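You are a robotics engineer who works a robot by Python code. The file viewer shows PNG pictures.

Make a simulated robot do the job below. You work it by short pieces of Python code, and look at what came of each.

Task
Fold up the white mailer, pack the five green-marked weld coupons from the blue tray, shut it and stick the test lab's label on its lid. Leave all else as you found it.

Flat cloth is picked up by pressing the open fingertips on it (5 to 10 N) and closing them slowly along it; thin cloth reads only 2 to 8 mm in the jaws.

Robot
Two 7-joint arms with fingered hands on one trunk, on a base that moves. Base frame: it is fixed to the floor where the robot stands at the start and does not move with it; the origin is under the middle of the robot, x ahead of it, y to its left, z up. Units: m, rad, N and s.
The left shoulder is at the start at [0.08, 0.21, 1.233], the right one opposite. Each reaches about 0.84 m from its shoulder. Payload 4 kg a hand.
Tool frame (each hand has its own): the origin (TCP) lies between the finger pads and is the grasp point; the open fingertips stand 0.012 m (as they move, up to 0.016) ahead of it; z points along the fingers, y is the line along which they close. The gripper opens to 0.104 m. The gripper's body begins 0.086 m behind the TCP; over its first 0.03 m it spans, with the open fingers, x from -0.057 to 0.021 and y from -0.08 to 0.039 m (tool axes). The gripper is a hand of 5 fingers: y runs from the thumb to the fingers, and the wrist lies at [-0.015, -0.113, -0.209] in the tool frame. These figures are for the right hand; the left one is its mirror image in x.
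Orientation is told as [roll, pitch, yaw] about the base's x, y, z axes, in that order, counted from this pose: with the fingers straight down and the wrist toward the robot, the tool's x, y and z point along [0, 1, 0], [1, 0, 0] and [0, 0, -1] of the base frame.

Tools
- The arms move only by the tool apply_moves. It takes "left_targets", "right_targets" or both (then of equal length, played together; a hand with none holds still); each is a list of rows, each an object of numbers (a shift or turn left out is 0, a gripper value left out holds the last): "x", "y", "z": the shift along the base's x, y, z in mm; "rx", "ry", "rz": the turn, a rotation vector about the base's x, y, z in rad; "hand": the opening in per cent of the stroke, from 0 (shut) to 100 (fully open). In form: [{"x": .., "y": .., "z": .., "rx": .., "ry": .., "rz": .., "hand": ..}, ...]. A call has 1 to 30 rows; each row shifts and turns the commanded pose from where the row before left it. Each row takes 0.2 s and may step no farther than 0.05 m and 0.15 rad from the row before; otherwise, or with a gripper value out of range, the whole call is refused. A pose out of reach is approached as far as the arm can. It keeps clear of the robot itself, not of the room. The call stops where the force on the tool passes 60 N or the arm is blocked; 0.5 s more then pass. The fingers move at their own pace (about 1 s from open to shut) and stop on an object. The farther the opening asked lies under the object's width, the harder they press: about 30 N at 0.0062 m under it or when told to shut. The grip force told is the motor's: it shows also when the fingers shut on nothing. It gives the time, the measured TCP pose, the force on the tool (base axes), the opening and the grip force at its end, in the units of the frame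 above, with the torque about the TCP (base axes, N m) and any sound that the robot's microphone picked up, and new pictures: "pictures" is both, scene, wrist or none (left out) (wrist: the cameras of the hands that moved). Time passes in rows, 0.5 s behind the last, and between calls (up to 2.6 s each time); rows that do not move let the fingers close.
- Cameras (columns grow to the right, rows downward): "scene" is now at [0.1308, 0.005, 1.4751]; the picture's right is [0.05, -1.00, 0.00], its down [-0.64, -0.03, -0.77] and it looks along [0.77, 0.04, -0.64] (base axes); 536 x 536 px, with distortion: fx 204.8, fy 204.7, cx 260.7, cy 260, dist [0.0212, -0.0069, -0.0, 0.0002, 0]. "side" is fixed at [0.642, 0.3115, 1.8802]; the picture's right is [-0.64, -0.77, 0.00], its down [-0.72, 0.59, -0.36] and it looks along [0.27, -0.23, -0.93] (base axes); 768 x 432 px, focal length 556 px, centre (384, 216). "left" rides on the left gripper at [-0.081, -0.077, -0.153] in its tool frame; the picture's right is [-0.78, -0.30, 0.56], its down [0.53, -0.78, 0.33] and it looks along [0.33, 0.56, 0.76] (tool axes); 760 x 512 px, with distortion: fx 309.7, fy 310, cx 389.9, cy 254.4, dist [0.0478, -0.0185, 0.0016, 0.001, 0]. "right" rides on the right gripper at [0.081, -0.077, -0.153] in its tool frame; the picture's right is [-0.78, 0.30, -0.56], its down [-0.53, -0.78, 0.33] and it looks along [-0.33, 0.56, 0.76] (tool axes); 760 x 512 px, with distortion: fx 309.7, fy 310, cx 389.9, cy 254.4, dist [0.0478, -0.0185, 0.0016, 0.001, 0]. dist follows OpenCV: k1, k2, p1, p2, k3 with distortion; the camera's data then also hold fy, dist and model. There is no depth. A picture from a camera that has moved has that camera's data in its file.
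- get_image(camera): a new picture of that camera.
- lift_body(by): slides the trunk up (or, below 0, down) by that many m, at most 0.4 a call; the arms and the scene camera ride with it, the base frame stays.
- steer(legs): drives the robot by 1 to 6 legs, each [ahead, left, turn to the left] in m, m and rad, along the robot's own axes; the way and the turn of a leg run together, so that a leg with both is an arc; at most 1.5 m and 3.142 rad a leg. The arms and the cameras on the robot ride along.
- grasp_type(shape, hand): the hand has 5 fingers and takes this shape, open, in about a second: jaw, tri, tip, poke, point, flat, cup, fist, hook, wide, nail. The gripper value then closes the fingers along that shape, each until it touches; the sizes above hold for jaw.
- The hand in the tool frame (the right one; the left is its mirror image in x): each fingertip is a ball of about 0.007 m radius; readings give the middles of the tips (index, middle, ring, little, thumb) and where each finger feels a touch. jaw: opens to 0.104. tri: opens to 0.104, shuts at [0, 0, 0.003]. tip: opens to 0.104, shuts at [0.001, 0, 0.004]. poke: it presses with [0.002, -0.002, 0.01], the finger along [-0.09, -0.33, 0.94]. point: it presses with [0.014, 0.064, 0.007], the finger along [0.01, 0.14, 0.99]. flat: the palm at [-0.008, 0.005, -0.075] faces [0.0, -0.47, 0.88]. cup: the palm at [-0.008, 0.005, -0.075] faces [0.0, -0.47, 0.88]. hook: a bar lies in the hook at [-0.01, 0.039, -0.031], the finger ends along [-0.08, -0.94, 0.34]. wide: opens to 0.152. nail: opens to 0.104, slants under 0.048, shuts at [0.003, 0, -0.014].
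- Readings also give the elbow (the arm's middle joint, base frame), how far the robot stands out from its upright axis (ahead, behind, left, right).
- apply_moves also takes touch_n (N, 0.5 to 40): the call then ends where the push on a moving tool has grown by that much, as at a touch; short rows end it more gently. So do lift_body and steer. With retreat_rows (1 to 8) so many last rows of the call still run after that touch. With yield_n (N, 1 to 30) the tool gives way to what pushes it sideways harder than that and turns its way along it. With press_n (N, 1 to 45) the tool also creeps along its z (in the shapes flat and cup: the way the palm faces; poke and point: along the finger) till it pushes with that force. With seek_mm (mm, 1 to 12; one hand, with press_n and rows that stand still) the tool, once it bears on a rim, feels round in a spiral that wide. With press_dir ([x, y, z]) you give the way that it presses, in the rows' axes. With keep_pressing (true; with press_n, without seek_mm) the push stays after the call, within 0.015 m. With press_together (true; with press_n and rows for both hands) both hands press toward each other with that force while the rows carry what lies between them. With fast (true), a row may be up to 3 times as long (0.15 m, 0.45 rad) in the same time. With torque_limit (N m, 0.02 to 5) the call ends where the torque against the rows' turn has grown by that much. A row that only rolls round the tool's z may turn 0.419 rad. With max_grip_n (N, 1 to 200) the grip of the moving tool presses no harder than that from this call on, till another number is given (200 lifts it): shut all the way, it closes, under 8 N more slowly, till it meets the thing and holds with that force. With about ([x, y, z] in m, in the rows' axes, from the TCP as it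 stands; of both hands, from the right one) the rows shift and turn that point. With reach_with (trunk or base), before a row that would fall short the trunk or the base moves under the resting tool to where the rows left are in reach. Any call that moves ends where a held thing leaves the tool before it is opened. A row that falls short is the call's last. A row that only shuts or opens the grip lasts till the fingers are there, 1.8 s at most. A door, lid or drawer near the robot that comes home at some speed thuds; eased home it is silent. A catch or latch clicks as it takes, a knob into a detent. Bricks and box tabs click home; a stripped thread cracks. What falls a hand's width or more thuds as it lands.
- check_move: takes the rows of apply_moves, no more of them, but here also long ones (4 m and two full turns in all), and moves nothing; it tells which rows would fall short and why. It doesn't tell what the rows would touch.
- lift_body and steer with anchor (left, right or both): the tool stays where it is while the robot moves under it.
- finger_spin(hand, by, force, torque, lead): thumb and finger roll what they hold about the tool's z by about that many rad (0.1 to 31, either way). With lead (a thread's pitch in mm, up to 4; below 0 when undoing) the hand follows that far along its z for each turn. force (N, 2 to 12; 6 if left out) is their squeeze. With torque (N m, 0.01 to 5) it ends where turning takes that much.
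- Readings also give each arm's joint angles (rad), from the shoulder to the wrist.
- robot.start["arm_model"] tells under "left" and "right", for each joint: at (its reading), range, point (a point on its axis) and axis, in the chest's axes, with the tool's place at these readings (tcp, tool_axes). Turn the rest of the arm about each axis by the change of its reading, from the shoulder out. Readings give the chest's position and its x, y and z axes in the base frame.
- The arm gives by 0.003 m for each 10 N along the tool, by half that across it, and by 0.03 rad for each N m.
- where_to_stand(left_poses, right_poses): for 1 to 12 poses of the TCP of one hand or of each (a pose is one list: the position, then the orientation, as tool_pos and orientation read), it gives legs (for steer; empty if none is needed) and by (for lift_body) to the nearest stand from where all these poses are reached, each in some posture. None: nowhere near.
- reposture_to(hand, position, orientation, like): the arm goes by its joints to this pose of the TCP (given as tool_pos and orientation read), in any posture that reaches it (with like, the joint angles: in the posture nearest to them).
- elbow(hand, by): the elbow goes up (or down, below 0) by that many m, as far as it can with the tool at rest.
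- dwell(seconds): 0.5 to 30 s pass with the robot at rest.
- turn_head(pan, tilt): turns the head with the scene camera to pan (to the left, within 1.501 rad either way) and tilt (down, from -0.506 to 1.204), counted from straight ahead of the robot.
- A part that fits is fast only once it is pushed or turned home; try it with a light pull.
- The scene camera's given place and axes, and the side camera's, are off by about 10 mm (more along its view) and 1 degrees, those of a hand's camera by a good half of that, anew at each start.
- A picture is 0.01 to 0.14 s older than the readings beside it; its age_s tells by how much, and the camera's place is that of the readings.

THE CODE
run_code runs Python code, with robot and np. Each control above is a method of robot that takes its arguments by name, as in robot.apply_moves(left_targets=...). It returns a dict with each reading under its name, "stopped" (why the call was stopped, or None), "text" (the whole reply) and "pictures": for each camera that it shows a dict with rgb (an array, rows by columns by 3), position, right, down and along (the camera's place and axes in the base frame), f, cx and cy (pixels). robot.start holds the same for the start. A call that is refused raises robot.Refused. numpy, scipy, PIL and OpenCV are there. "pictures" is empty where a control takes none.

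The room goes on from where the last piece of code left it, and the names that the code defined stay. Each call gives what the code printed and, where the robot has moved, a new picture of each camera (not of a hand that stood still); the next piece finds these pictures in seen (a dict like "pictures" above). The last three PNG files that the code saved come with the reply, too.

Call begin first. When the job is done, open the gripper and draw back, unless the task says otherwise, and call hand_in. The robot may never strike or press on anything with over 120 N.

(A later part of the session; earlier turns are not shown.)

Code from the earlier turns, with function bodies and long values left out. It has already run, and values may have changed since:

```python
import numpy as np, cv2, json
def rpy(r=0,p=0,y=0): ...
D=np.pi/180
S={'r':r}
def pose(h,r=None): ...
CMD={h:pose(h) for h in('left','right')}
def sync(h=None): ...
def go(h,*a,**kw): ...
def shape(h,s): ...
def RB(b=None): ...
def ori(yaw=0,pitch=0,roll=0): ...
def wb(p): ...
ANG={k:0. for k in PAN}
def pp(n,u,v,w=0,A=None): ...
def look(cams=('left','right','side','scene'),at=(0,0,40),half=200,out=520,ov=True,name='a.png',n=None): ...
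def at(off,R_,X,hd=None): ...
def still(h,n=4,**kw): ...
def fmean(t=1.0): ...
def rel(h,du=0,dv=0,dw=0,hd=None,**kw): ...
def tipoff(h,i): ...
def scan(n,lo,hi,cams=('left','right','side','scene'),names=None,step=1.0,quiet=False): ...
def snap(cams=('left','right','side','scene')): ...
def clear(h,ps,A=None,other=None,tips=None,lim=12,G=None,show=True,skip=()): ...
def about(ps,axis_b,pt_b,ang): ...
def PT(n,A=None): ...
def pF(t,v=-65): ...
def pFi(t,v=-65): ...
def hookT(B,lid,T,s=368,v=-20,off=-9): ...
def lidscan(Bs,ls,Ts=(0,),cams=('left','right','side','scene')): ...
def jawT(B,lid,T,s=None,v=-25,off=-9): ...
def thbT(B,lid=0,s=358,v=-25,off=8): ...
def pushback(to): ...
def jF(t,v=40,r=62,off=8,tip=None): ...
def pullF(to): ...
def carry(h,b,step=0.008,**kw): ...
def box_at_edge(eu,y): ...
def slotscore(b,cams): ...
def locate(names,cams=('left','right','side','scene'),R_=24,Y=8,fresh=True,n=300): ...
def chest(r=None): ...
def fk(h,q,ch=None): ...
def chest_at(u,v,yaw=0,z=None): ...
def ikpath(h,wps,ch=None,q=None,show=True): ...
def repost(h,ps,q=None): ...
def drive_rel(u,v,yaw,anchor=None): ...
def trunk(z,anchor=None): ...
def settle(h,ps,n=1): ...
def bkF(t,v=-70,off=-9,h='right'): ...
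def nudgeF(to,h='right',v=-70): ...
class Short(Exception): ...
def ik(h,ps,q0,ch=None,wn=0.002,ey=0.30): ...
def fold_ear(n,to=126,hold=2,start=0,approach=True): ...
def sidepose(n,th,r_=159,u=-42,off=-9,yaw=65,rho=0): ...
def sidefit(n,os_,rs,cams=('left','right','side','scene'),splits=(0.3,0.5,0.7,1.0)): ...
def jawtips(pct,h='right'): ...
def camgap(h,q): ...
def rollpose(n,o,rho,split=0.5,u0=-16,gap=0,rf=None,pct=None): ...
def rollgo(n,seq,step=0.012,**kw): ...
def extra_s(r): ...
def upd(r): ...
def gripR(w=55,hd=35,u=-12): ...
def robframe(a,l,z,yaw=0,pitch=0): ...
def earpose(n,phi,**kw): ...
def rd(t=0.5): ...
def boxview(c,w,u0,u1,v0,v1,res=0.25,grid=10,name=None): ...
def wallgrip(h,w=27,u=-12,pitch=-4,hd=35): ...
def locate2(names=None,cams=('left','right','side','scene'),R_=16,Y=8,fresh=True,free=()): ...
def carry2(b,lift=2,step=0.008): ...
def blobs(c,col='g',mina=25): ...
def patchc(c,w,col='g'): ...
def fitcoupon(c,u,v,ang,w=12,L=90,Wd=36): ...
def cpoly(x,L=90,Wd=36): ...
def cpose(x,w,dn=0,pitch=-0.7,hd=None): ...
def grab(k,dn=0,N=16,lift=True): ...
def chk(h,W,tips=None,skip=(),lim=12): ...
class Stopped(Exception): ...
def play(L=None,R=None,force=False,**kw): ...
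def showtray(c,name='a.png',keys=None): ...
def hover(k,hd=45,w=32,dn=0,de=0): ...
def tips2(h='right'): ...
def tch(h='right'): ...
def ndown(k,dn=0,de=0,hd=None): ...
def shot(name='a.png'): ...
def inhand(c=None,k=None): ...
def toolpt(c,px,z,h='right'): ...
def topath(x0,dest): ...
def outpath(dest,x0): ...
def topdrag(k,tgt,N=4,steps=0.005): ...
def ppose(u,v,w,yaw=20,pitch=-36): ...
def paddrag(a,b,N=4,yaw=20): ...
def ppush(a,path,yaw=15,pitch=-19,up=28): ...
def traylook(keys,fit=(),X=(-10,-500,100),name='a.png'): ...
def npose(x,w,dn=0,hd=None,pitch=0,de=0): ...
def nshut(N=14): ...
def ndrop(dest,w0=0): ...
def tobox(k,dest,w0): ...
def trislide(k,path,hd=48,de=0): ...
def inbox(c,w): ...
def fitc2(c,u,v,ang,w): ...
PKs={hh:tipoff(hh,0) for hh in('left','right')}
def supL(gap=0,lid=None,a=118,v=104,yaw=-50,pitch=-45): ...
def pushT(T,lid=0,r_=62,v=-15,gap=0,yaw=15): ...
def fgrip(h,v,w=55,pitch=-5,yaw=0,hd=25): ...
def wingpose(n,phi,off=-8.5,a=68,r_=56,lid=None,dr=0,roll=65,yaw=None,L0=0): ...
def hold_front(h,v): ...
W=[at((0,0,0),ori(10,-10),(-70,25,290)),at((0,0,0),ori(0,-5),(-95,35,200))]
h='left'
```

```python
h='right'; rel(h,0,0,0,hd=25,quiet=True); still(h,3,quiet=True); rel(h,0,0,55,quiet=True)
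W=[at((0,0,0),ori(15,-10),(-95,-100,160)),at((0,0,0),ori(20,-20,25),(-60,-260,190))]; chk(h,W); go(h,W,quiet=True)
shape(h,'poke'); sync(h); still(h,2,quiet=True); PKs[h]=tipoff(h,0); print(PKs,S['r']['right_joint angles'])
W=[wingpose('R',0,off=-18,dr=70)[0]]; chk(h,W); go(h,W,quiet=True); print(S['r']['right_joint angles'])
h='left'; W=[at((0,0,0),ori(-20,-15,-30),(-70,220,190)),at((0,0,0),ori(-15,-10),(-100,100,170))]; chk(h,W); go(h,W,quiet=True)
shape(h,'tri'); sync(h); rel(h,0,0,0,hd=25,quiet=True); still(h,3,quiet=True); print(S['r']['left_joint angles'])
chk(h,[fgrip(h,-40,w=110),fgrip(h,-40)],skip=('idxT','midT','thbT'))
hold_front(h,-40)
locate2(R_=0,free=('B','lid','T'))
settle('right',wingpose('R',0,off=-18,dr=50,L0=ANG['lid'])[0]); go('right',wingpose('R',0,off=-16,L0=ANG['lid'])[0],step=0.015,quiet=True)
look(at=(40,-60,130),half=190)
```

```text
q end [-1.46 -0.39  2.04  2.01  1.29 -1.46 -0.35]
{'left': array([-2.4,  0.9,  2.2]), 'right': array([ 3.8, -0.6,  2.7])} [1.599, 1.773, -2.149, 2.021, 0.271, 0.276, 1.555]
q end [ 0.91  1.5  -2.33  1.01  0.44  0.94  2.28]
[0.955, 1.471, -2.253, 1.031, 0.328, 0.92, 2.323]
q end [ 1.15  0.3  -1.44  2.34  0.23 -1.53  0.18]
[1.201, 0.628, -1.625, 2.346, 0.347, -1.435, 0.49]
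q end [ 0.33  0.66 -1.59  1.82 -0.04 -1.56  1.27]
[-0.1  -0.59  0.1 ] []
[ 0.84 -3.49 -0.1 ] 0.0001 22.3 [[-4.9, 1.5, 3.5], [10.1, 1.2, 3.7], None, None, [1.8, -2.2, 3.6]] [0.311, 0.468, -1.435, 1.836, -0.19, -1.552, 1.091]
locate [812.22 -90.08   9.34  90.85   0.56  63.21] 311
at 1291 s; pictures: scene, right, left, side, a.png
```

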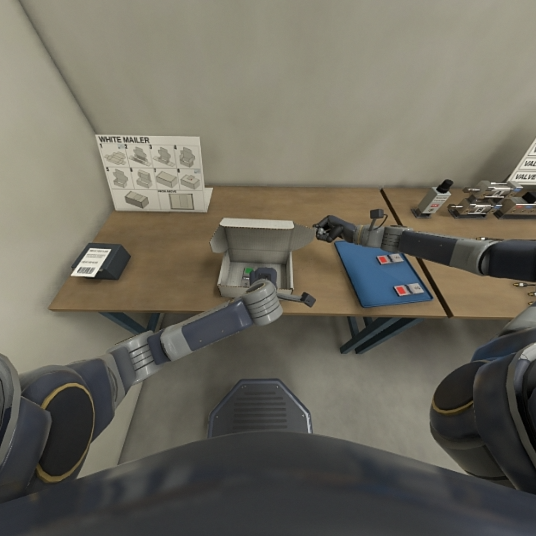

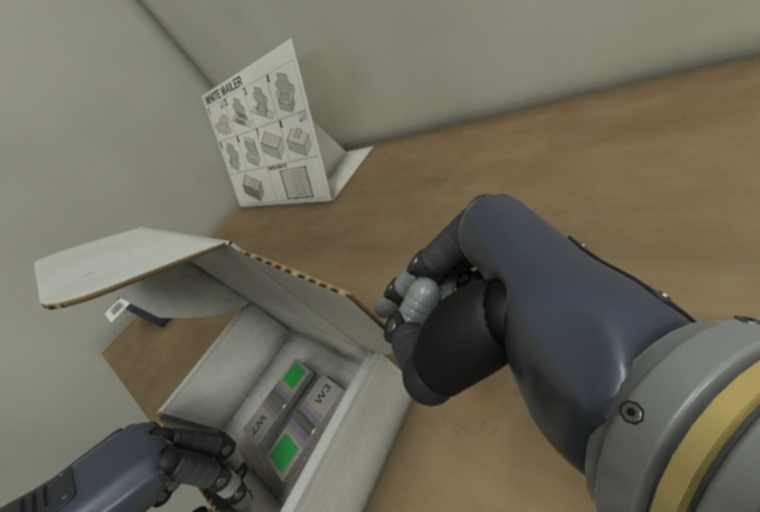

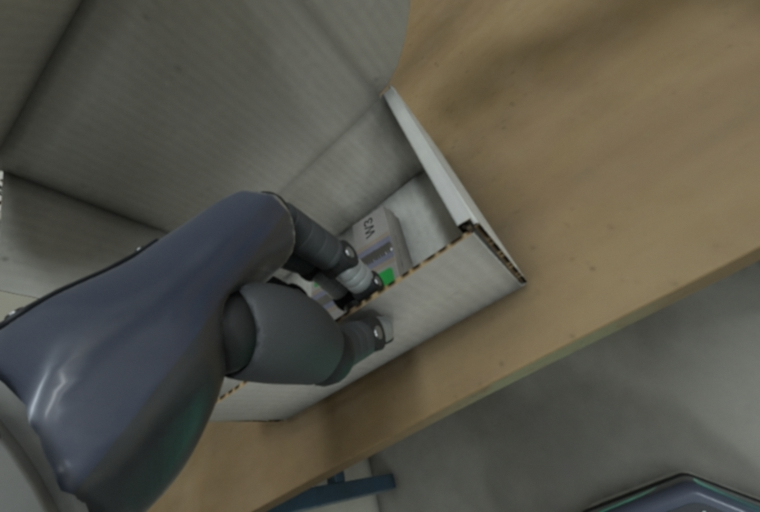

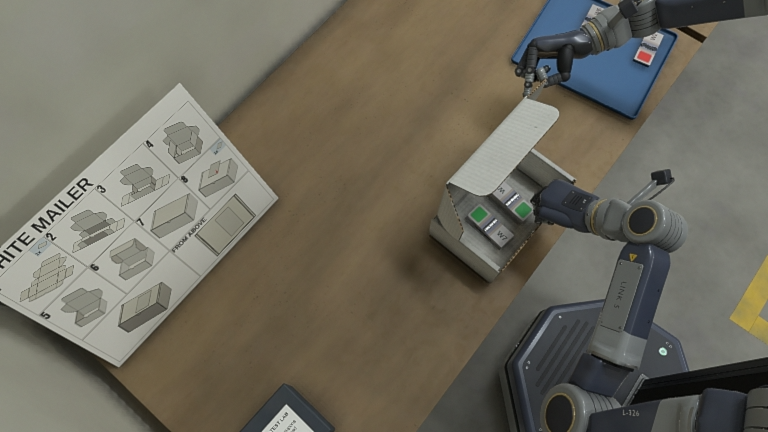

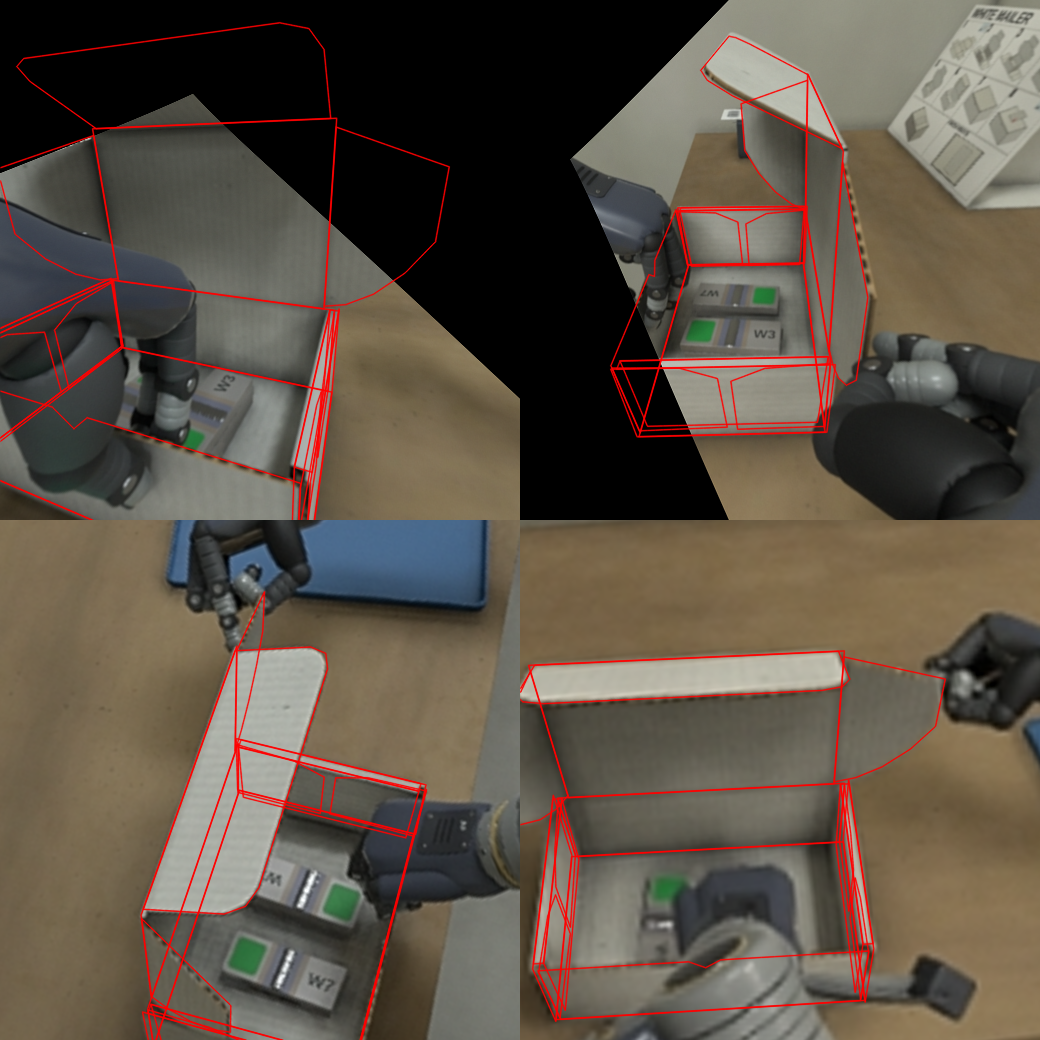

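```python
h='right'
go(h,[wingpose('R',p)[0] for p in (0,5,10,17,25,33,42,50)],step=0.01,quiet=True)
f=fmean(0.6); print(f,tch(h),S['r']['right_joint angles'])
if np.linalg.norm(f[h])>5 or not tch(h): raise Stopped('check')
go(h,[wingpose('R',p,L0=2)[0] for p in (58,66,74,82,88,94)],step=0.01,quiet=True)
print(fmean(1.0),tch(h)); ANG.update(wingpose('R',94,L0=2)[1])
locate2(R_=0,free=('B','lid','wR'))
go(h,[wingpose('R',p,lid=0)[0] for p in (80,65,50)],step=0.015,quiet=True); rel(h,-10,-60,10,quiet=True)
h='left'; rel(h,0,0,0,hd=25,quiet=True); still(h,3,quiet=True); rel(h,0,0,55,quiet=True)
ANG.update(lid=0); snap(); scan('wR',50,80); locate2(R_=0,free=('B','lid','wR','wL','T','F'),fresh=False)
look(at=(20,0,130),half=200)
```

```text
{'left': array([-2.02, -2.4 ,  0.5 ]), 'right': array([ 1.99, -0.83,  0.  ])} [[3.2, -2.2, 6.8], None, None, None, None] [1.168, 1.37, -2.175, 1.58, 0.358, 0.387, 2.108]
{'left': array([-2.23, -1.25, -0.5 ]), 'right': array([ 0.  , -1.82, -0.4 ])} [[4.6, 7.4, 10.9], None, None, None, None]
locate [813.49 -89.17   9.73  90.87  -1.61  94.76] 265
scan wR [(61.0, 27), (52.0, 23)]
locate [813.33 -89.59   9.29  90.69  -0.33  61.9   65.78  61.68  90.24] 320
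at 1302 s; pictures: scene, right, left, side, a.png
```

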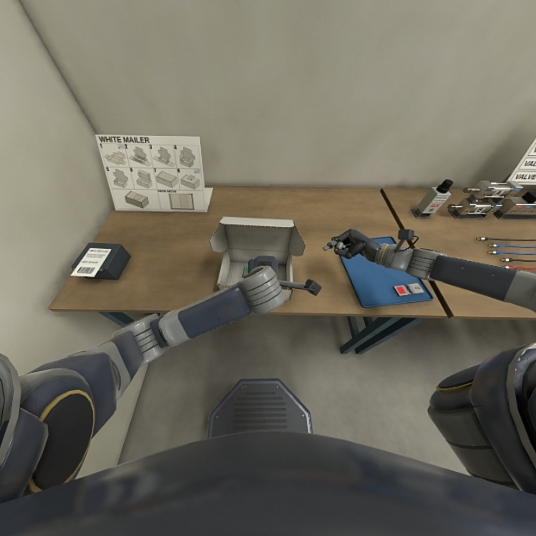

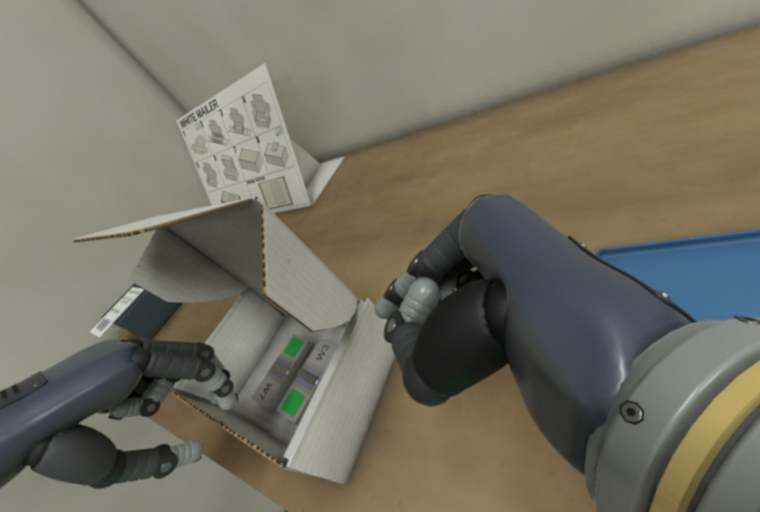

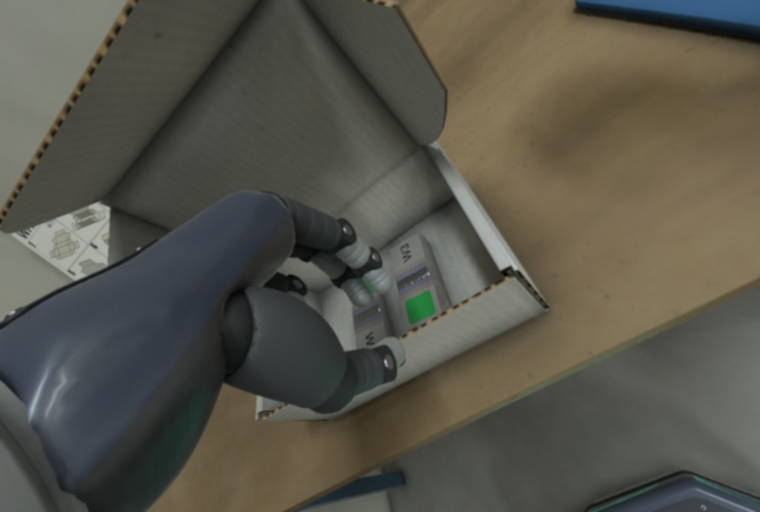

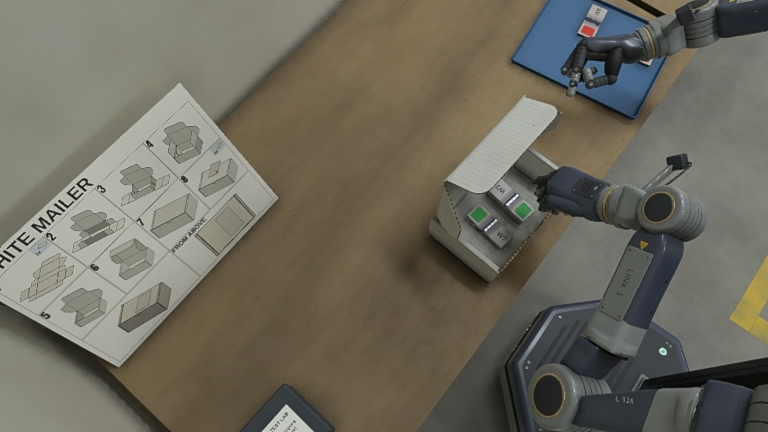

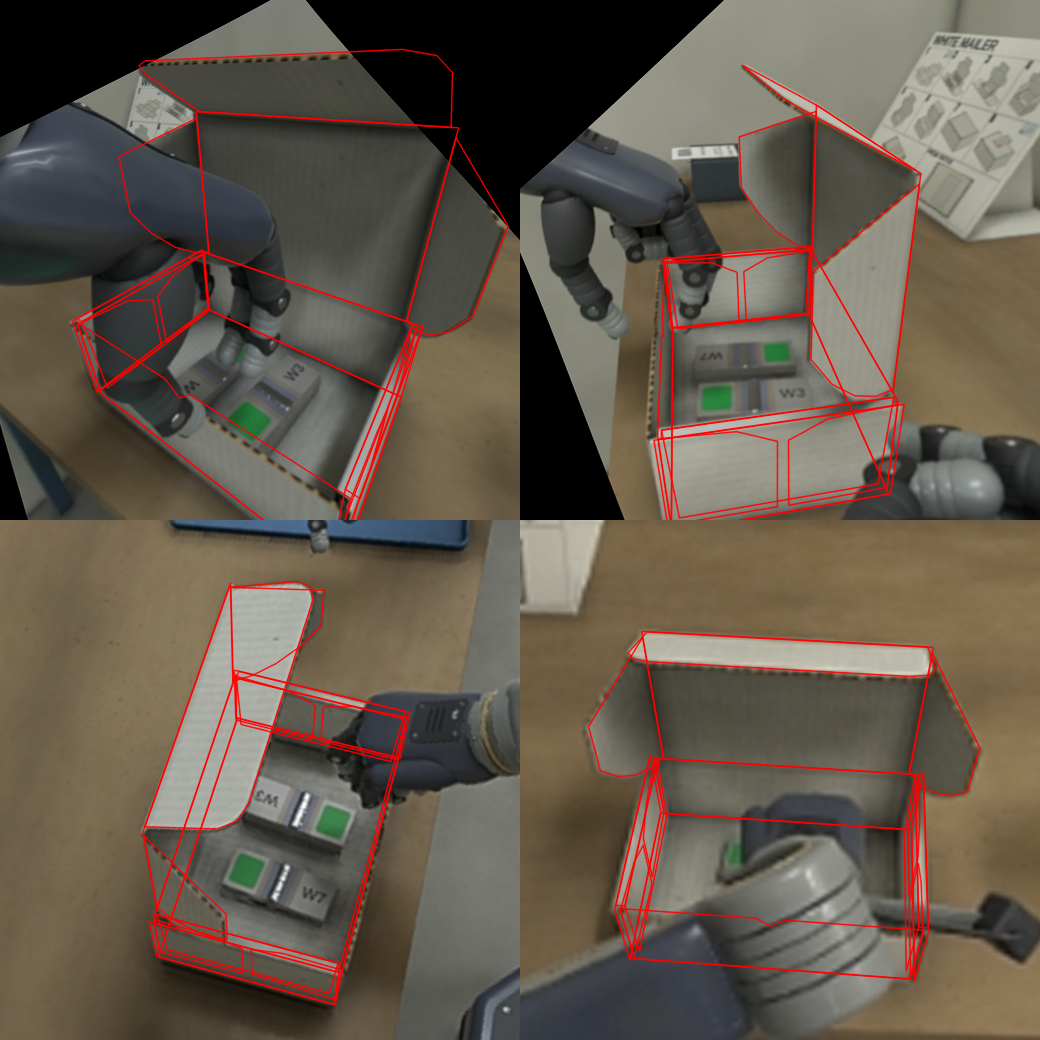

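```python
VP=48
def vgrip(n,al,phi=95,a=100,r_=42,gap=0,out=0,pit=-50,yw=0,toff=7,B=None):
    s=1 if n=='L' else -1; hand='left' if s>0 else 'right'; B=ANG['B'] if B is None else B
    A={'B':B,'lid':180-al-B,'w'+n:phi}
    Rl=PT('lid',{**ANG,**A})[0]@np.diag([-1,1,-1.])     # lid frame: equals box frame when shut
    R_=RB()@Rl@rpy(0,pit*D,-s*(90-yw)*D)
    y=7.7+0.52*VP
    Pt=pp('w'+n,156.5+a,s*(105+r_),-toff,A)+Rl@np.array([0,s*out,gap])
    return at((0,-y,3),R_,Pt,VP),A
def tritips(pct,h):
    y=7.2+0.505*pct; T=np.array([[8.8,y,3.8],[-9,y,4],[-24.8,-7,-56.5],[-36.8,-8.3,-62.3],[0,-y-0.5,3.2]])/1000
    return T*[1 if h=='right' else -1,1,1]
for r_ in (40,42,44):
    ps,A=vgrip('L',60,r_=r_); Rm,t=PT('lid',{**ANG,**A}); print(r_,[np.round((wb(ps[0]+ps[1]@p)-t)@Rm,1) for p in tritips(VP,'left')[[0,1,4]]])
for ub in (-480,-440):
  ch=chest_at(ub,0,0); print(ub)
  for yw in (0,20):
    q=np.array([0.62,0.55,-0.26,1.19,1.31,-1.33,-0.02])
    for al in (89,70,55,38):
        ps,A=vgrip('L',al,yw=yw); q,e=ik('left',ps,q,ch,ey=0.34); print(yw,al,np.round(wb(ps[0])),np.round(q,2),round(e,4),camgap('left',q),end=' '); clear('left',ps,A,tips=tritips(VP,'left'),lim=12)
```

```text
40 [array([265.3,  66.7,  -8.1]), array([247.5,  66.5,  -8. ]), array([256.5, 107.9,  40. ])]
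42 [array([265.3,  66.5,  -6.1]), array([247.5,  66.3,  -6. ]), array([256.5, 107.7,  42. ])]
44 [array([265.3,  66.3,  -4.1]), array([247.5,  66.2,  -4. ]), array([256.5, 107.5,  44. ])]
-480
0 89 [ 56.  90. 182.] [ 0.4   0.98 -0.94  0.4   2.32 -1.68 -0.34] 0.0 109 L clear: idxT-lid:-3 midT-lid:-3 thbT-wL:-3 idx-lid:9 mid-lid:11
0 70 [ 25.  90. 171.] [ 0.52  0.84 -0.83  0.69  2.14 -1.63 -0.55] 0.0 102 L clear: idxT-lid:-3 midT-lid:-3 thbT-wL:-3 idx-lid:9 mid-lid:11
0 55 [  3.  90. 155.] [ 0.59  0.75 -0.82  0.83  2.06 -1.62 -0.76] 0.0 92 L clear: idxT-lid:-3 midT-lid:-3 thbT-wL:-3 idx-lid:9 mid-lid:11
0 38 [-15.  90. 131.] [ 0.67  0.67 -0.86  0.94  2.02 -1.6  -1.04] 0.0 78 L clear: idxT-lid:-3 midT-lid:-3 thbT-wL:-3 idx-lid:9 mid-lid:11
20 89 [ 56.  91. 175.] [ 0.47  0.96 -0.78  0.71  1.84 -1.59 -0.06] 0.0 116 L clear: idxT-lid:-3 midT-lid:-3 thbT-wL:-3 idx-lid:9 mid-lid:11 thb-wL:12
20 70 [ 27.  91. 165.] [ 0.6   0.77 -0.74  1.05  1.71 -1.51 -0.23] 0.0 115 L clear: idxT-lid:-3 midT-lid:-3 thbT-wL:-3 idx-lid:9 mid-lid:11 thb-wL:12
20 55 [  7.  91. 150.] [ 0.73  0.64 -0.81  1.23  1.68 -1.43 -0.45] 0.0 111 L clear: idxT-lid:-3 midT-lid:-3 thbT-wL:-3 idx-lid:9 mid-lid:11 thb-wL:12
20 38 [-10.  91. 127.] [ 0.91  0.53 -0.97  1.35  1.72 -1.33 -0.77] 0.0 105 L clear: idxT-lid:-3 midT-lid:-3 thbT-wL:-3 idx-lid:9 mid-lid:11 thb-wL:12
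-440
0 89 [ 56.  90. 182.] [ 0.55  0.8  -0.83  0.74  2.13 -1.64 -0.2 ] 0.0 114 L clear: idxT-lid:-3 midT-lid:-3 thbT-wL:-3 idx-lid:9 mid-lid:11
0 70 [ 25.  90. 171.] [ 0.64  0.7  -0.83  0.94  2.04 -1.62 -0.45] 0.0 106 L clear: idxT-lid:-3 midT-lid:-3 thbT-wL:-3 idx-lid:9 mid-lid:11
0 55 [  3.  90. 155.] [ 0.73  0.63 -0.87  1.05  2.   -1.61 -0.68] 0.0 96 L clear: idxT-lid:-3 midT-lid:-3 thbT-wL:-3 idx-lid:9 mid-lid:11
0 38 [-15.  90. 131.] [ 0.83  0.56 -0.95  1.14  1.97 -1.6  -0.98] 0.0 81 L clear: idxT-lid:-3 midT-lid:-3 thbT-wL:-3 idx-lid:9 mid-lid:11
20 89 [ 56.  91. 175.] [ 0.57  0.81 -0.74  0.97  1.73 -1.61  0.05] 0.0 117 L clear: idxT-lid:-3 midT-lid:-3 thbT-wL:-3 idx-lid:9 mid-lid:11 thb-wL:12
20 70 [ 27.  91. 165.] [ 0.72  0.65 -0.79  1.25  1.66 -1.53 -0.17] 0.0 116 L clear: idxT-lid:-3 midT-lid:-3 thbT-wL:-3 idx-lid:9 mid-lid:11 thb-wL:12
20 55 [  7.  91. 150.] [ 0.89  0.54 -0.92  1.41  1.66 -1.44 -0.4 ] 0.0 112 L clear: idxT-lid:-3 midT-lid:-3 thbT-wL:-3 idx-lid:9 mid-lid:11 thb-wL:12
20 38 [-10.  91. 127.] [ 1.15  0.46 -1.17  1.51  1.7  -1.34 -0.74] 0.0 105 L clear: idxT-lid:-3 midT-lid:-3 thbT-wL:-3 idx-lid:9 mid-lid:11 thb-wL:12
at 1302 s; pictures: none, as the robot has not moved
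```

```python
h='left'; W=[at((0,0,0),ori(-15,-10),(-110,80,170)),at((0,0,0),ori(-35,-25,-20),(-90,250,200))]; chk(h,W); go(h,W,quiet=True)
h='right'; sync(h); rel(h,-60,-170,130,quiet=True)
drive_rel(-450,0,0)
shape(h,'tri'); sync(); play(L=CMD['left']+(VP,),R=CMD['right']+(VP,),quiet=True)
pa=vgrip('R',89,phi=62,r_=41,yw=15,out=220,gap=-50)[0]; pa=(pa[0]+[0,0,0.08],pa[1])
q,e=ik(h,pa,np.array([0.57,0.81,-0.74,0.97,1.73,-1.61,0.05]),ey=0.34); print(np.round(wb(pose(h)[0])),np.round(wb(pa[0])),np.round(q,2),e,camgap(h,q),S['r']['right_joint angles'],S['r']['left_joint angles'])
```

```text
q end [ 1.16  0.47 -0.52  1.73  1.45 -1.77 -0.69]
base [-451.   -5.    0.] -0.0 None
[ -19. -374.  288.] [  16. -332.  256.] [ 0.96  1.34 -1.54  0.55  2.63 -1.94 -0.31] 0.0009232104811536429 103 [1.58, 1.808, -2.105, 1.407, 0.187, 1.107, 2.501] [1.627, 0.845, -1.286, 1.738, 1.847, -1.321, -0.719]
at 1311 s; pictures: scene, right, left, side
```

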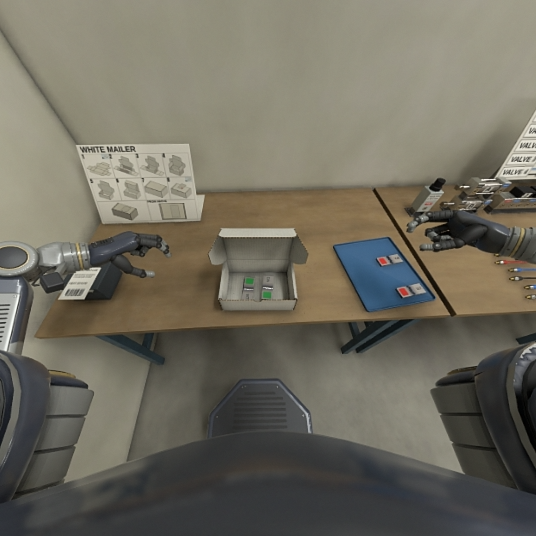

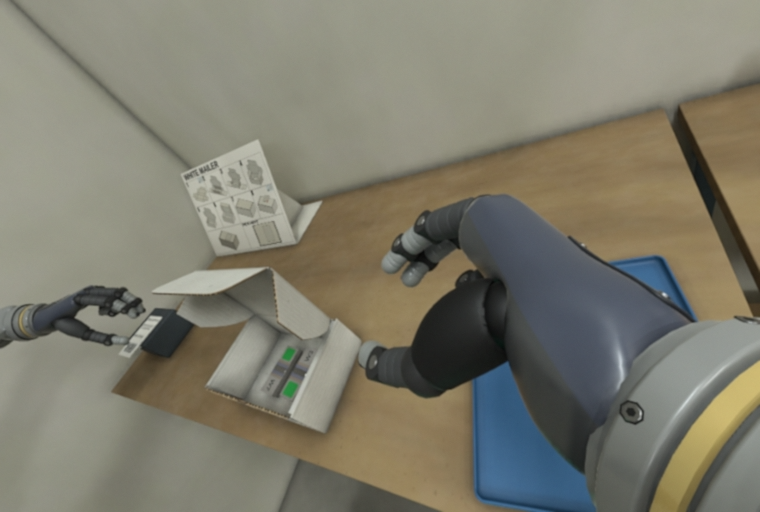

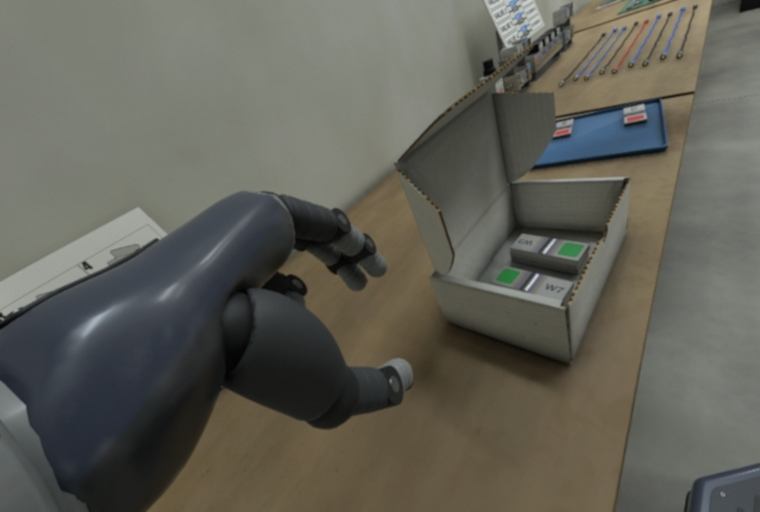

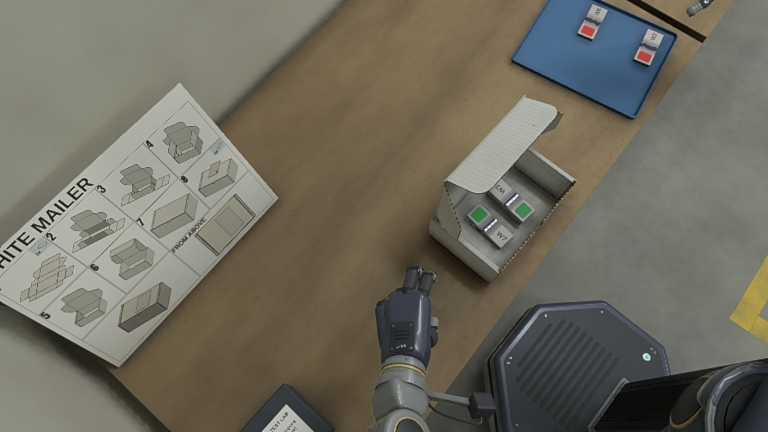

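```python
h='right'; pa=at((0,0,0),ori(30,-22,30),(-30,-360,270)); q,e=ik(h,pa,np.array([1.2,0.8,-0.9,1.5,1.6,-1.5,-0.6]),ey=0.36); print(np.round(q,2),e,camgap(h,q))
repost(h,pa,q)
locate2(R_=0,free=('B','lid','wR','wL','T','F'))
VG=dict(r_=41,yw=15)
WL=[vgrip('L',89,phi=66,out=80,gap=5,**VG)[0],vgrip('L',89,phi=66,out=25,gap=8,**VG)[0]]
WR=[vgrip('R',89,phi=62,out=80,gap=5,**VG)[0],vgrip('R',89,phi=62,out=25,gap=8,**VG)[0]]
chk('left',WL); chk('right',WR)
play(L=WL,R=WR,quiet=True); sync(); play(L=WL[1:],R=WR[1:],quiet=True)
for hh in('left','right'): print(S['r'][hh+'_joint angles'],camgap(hh,S['r'][hh+'_joint angles']),np.round(np.array(S['r'][hh+'_fingertips'])*1000,1)[[0,1,4]].tolist())
look(at=(40,0,150),half=220)
```

```text
[ 1.32  0.84 -0.61  1.47  1.73 -1.78 -0.5 ] 0.00011015650728548262 99
repost [ 1.57  1.05 -1.07  1.48  2.05 -1.51 -0.59] None [-385. -472.  268.]
locate [809.56 -88.01   9.74  90.36  -1.11  62.85  66.23  62.56  88.45] 392
   [ 73. 135. 177.] 0.0001 114 {('idxT', 'lid'): 10, ('idxT', 'wL'): 11}
q end [ 0.51  0.88 -0.51  0.71  1.68 -1.78 -0.11]
q end [ 0.46  0.88 -0.47  0.7   1.65 -1.77 -0.11]
[0.71, 1.038, -1.23, 0.757, 2.272, -1.56, -0.183] 115 [[-9.2, 32.7, 2.9], [9.1, 31.9, 3.8], [0.0, -32.2, 3.5]]
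[0.668, 1.047, -1.229, 0.735, 2.279, -1.552, -0.183] 115 [[7.2, 31.7, 4.5], [-9.1, 32.3, 4.2], [0.5, -33.3, 3.0]]
at 1319 s; pictures: scene, right, left, side, a.png
```

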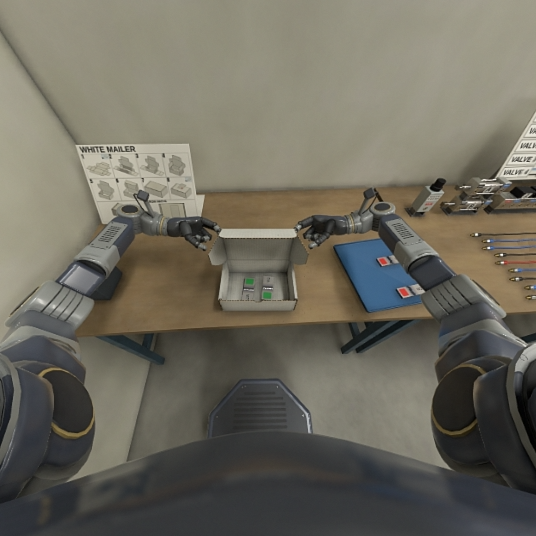

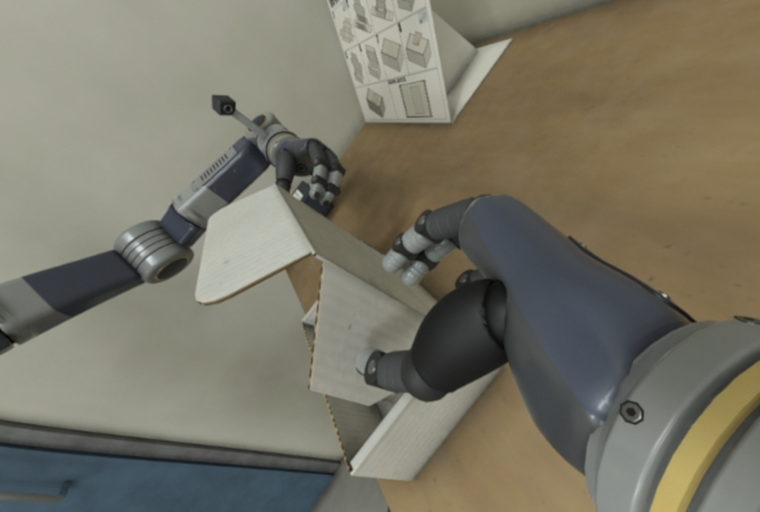

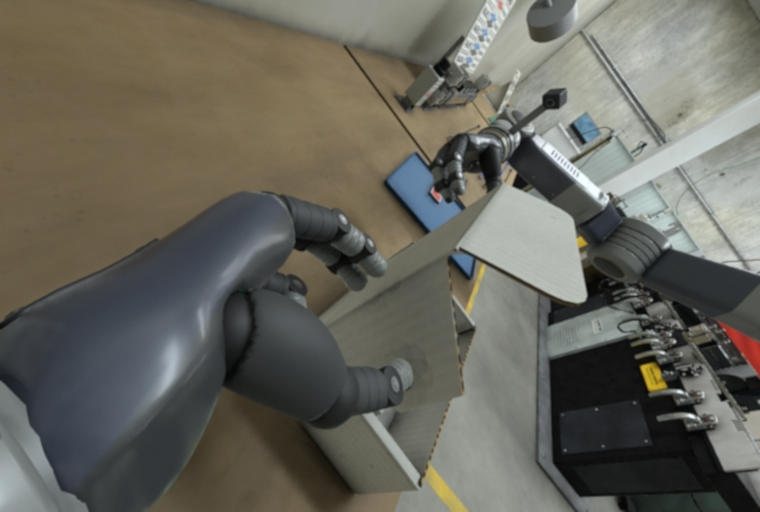

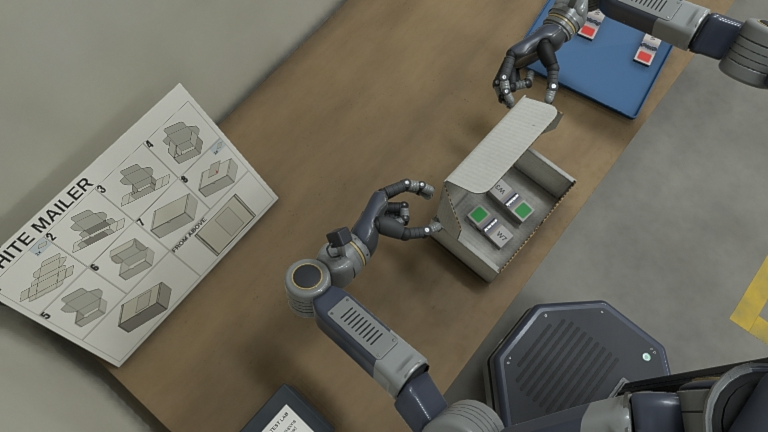

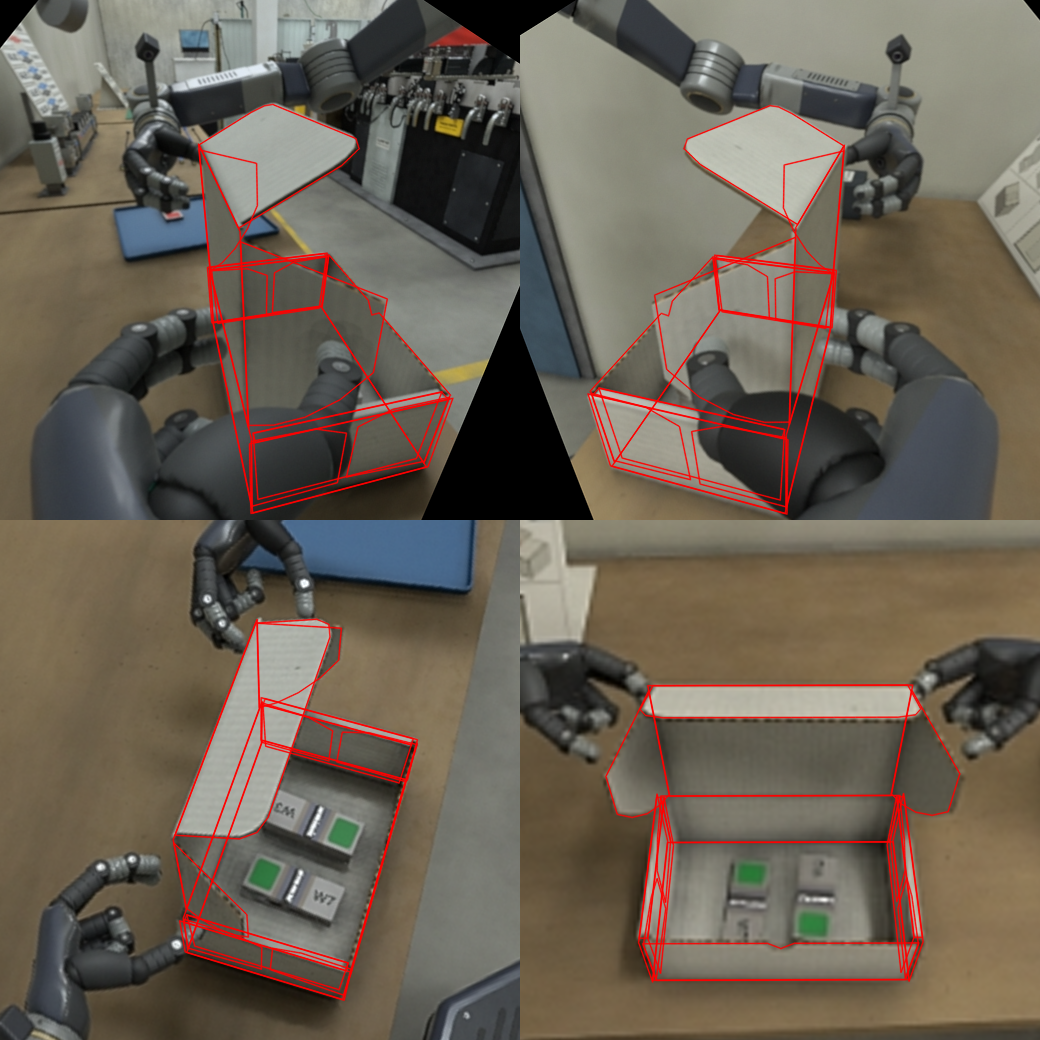

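```python
def vgo(seq,step=0.008,**kw):
    play(L=[vgrip('L',al,phi=p,gap=g,**{**VG,**kw})[0][:2] for al,p,g in seq],R=[vgrip('R',al,phi=p,gap=g,**{**VG,**kw})[0][:2] for al,p,g in seq],step=step,astep=0.04,quiet=True)
    print(fmean(0.6),tch('left'),tch('right'))
    al,p,g=seq[-1]; ANG.update(lid=180-al-ANG['B'],wL=p,wR=p)
vgo([(89,62,6),(89,72,5),(88,82,3),(86,90,1),(83,94,0),(78,94,0),(74,94,0)])
locate2(R_=0,free=('B','lid','wR','wL','T'))
look(at=(30,0,120),half=170)
```

```text
{'left': array([1.42, 1.79, 0.8 ]), 'right': array([ 0.92, -1.17,  1.7 ])} [[-7.8, 26.7, 8.4], [8.7, 27.3, 8.1], None, None, [-2.0, -29.2, 8.0]] [None, None, None, None, [2.9, -28.9, 8.4]]
locate [809.43 -89.27   9.75  89.93  16.64  93.73  92.3   62.79] 303
at 1324 s; pictures: scene, right, left, side, a.png
```

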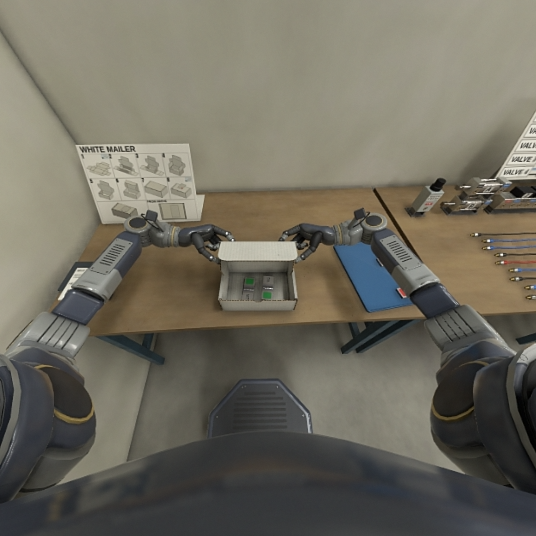

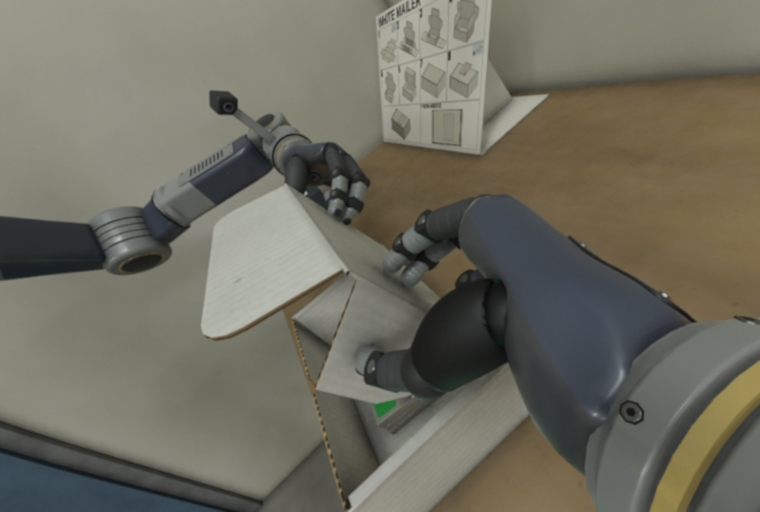

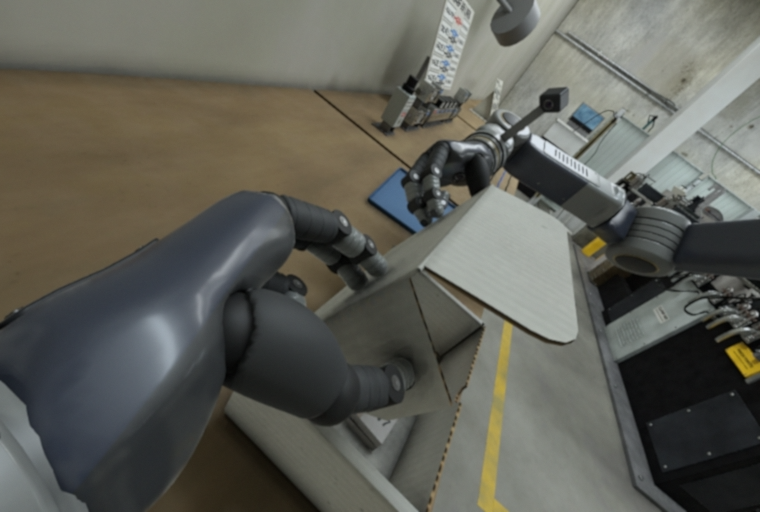

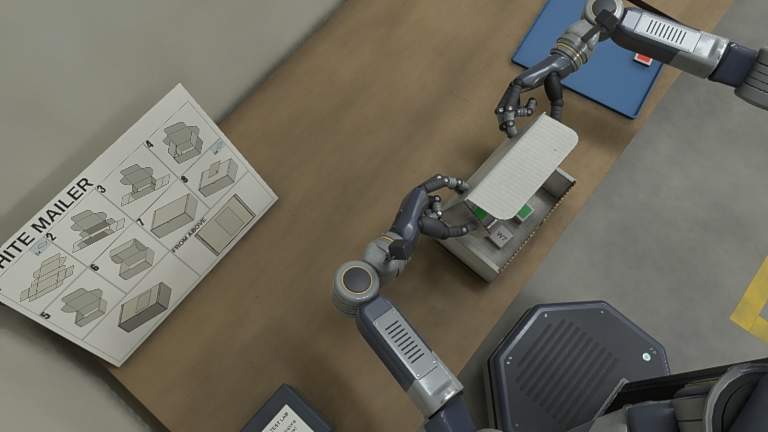

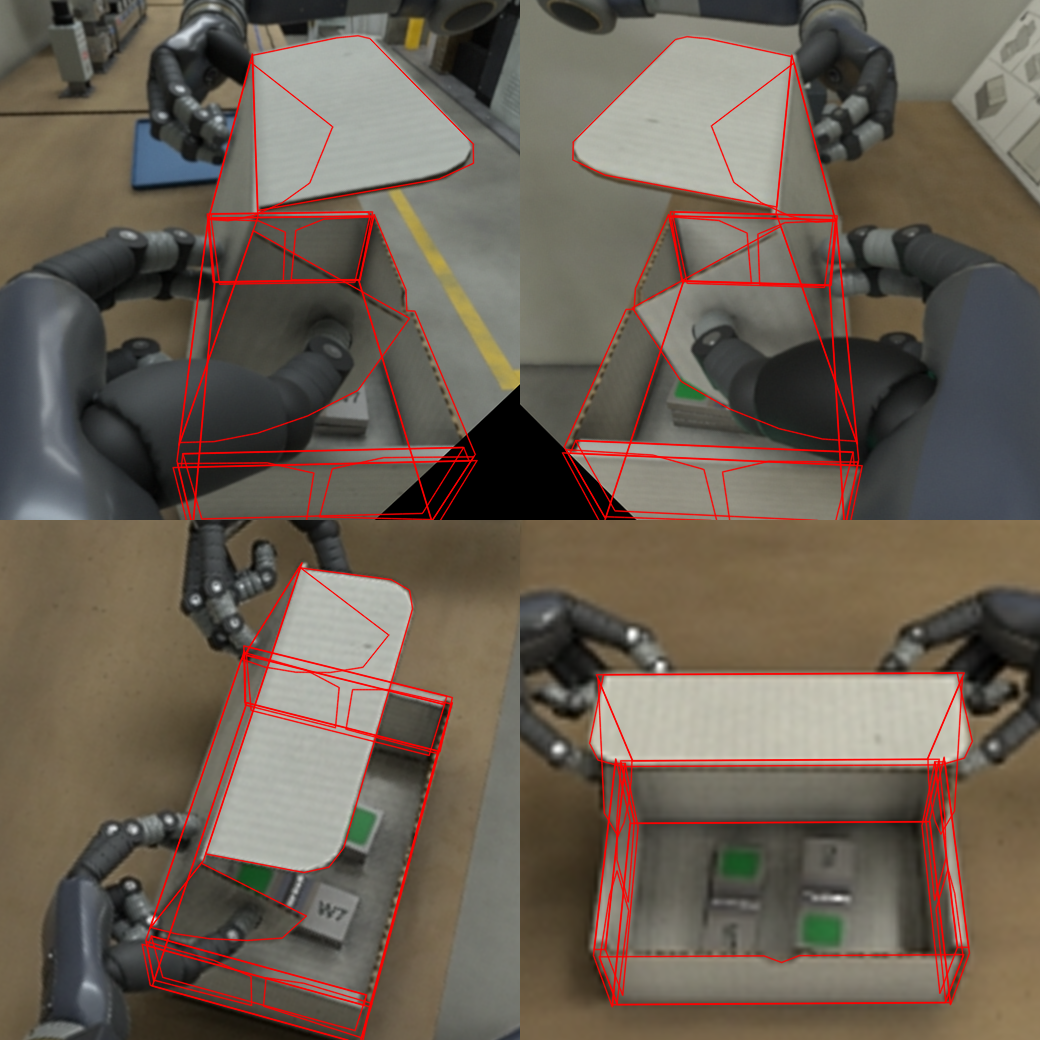

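```python
vgo([(70,95,0),(65,95,0),(60,95,0),(56,95,0)],step=0.005)
f=fmean(0.5)
if max(np.linalg.norm(f['left']),np.linalg.norm(f['right']))>6: look(at=(30,0,110),half=160); raise Stopped('force')
vgo([(50,95,0),(45,95,0),(40,95,0)],step=0.006)
locate2(R_=0,free=('B','lid','T','F'))
look(at=(0,0,110),half=170)
```

```text
{'left': array([3.03, 0.49, 1.1 ]), 'right': array([ 0.64, -0.41,  0.3 ])} [[-9.4, 27.0, 8.3], [7.0, 27.3, 9.7], None, None, [-2.6, -27.7, 8.1]] [None, None, None, None, [1.2, -27.7, 6.8]]
{'left': array([1.39, 1.59, 1.6 ]), 'right': array([-0.26, -2.09, -0.1 ])} [[-8.6, 27.1, 8.3], [9.4, 26.6, 7.9], None, None, [-1.8, -28.1, 7.3]] [None, None, None, None, [2.2, -29.0, 6.7]]
locate [810.73 -89.04   9.9   89.7   49.86  59.93  89.57] 239
at 1330 s; pictures: scene, right, left, side, a.png
```

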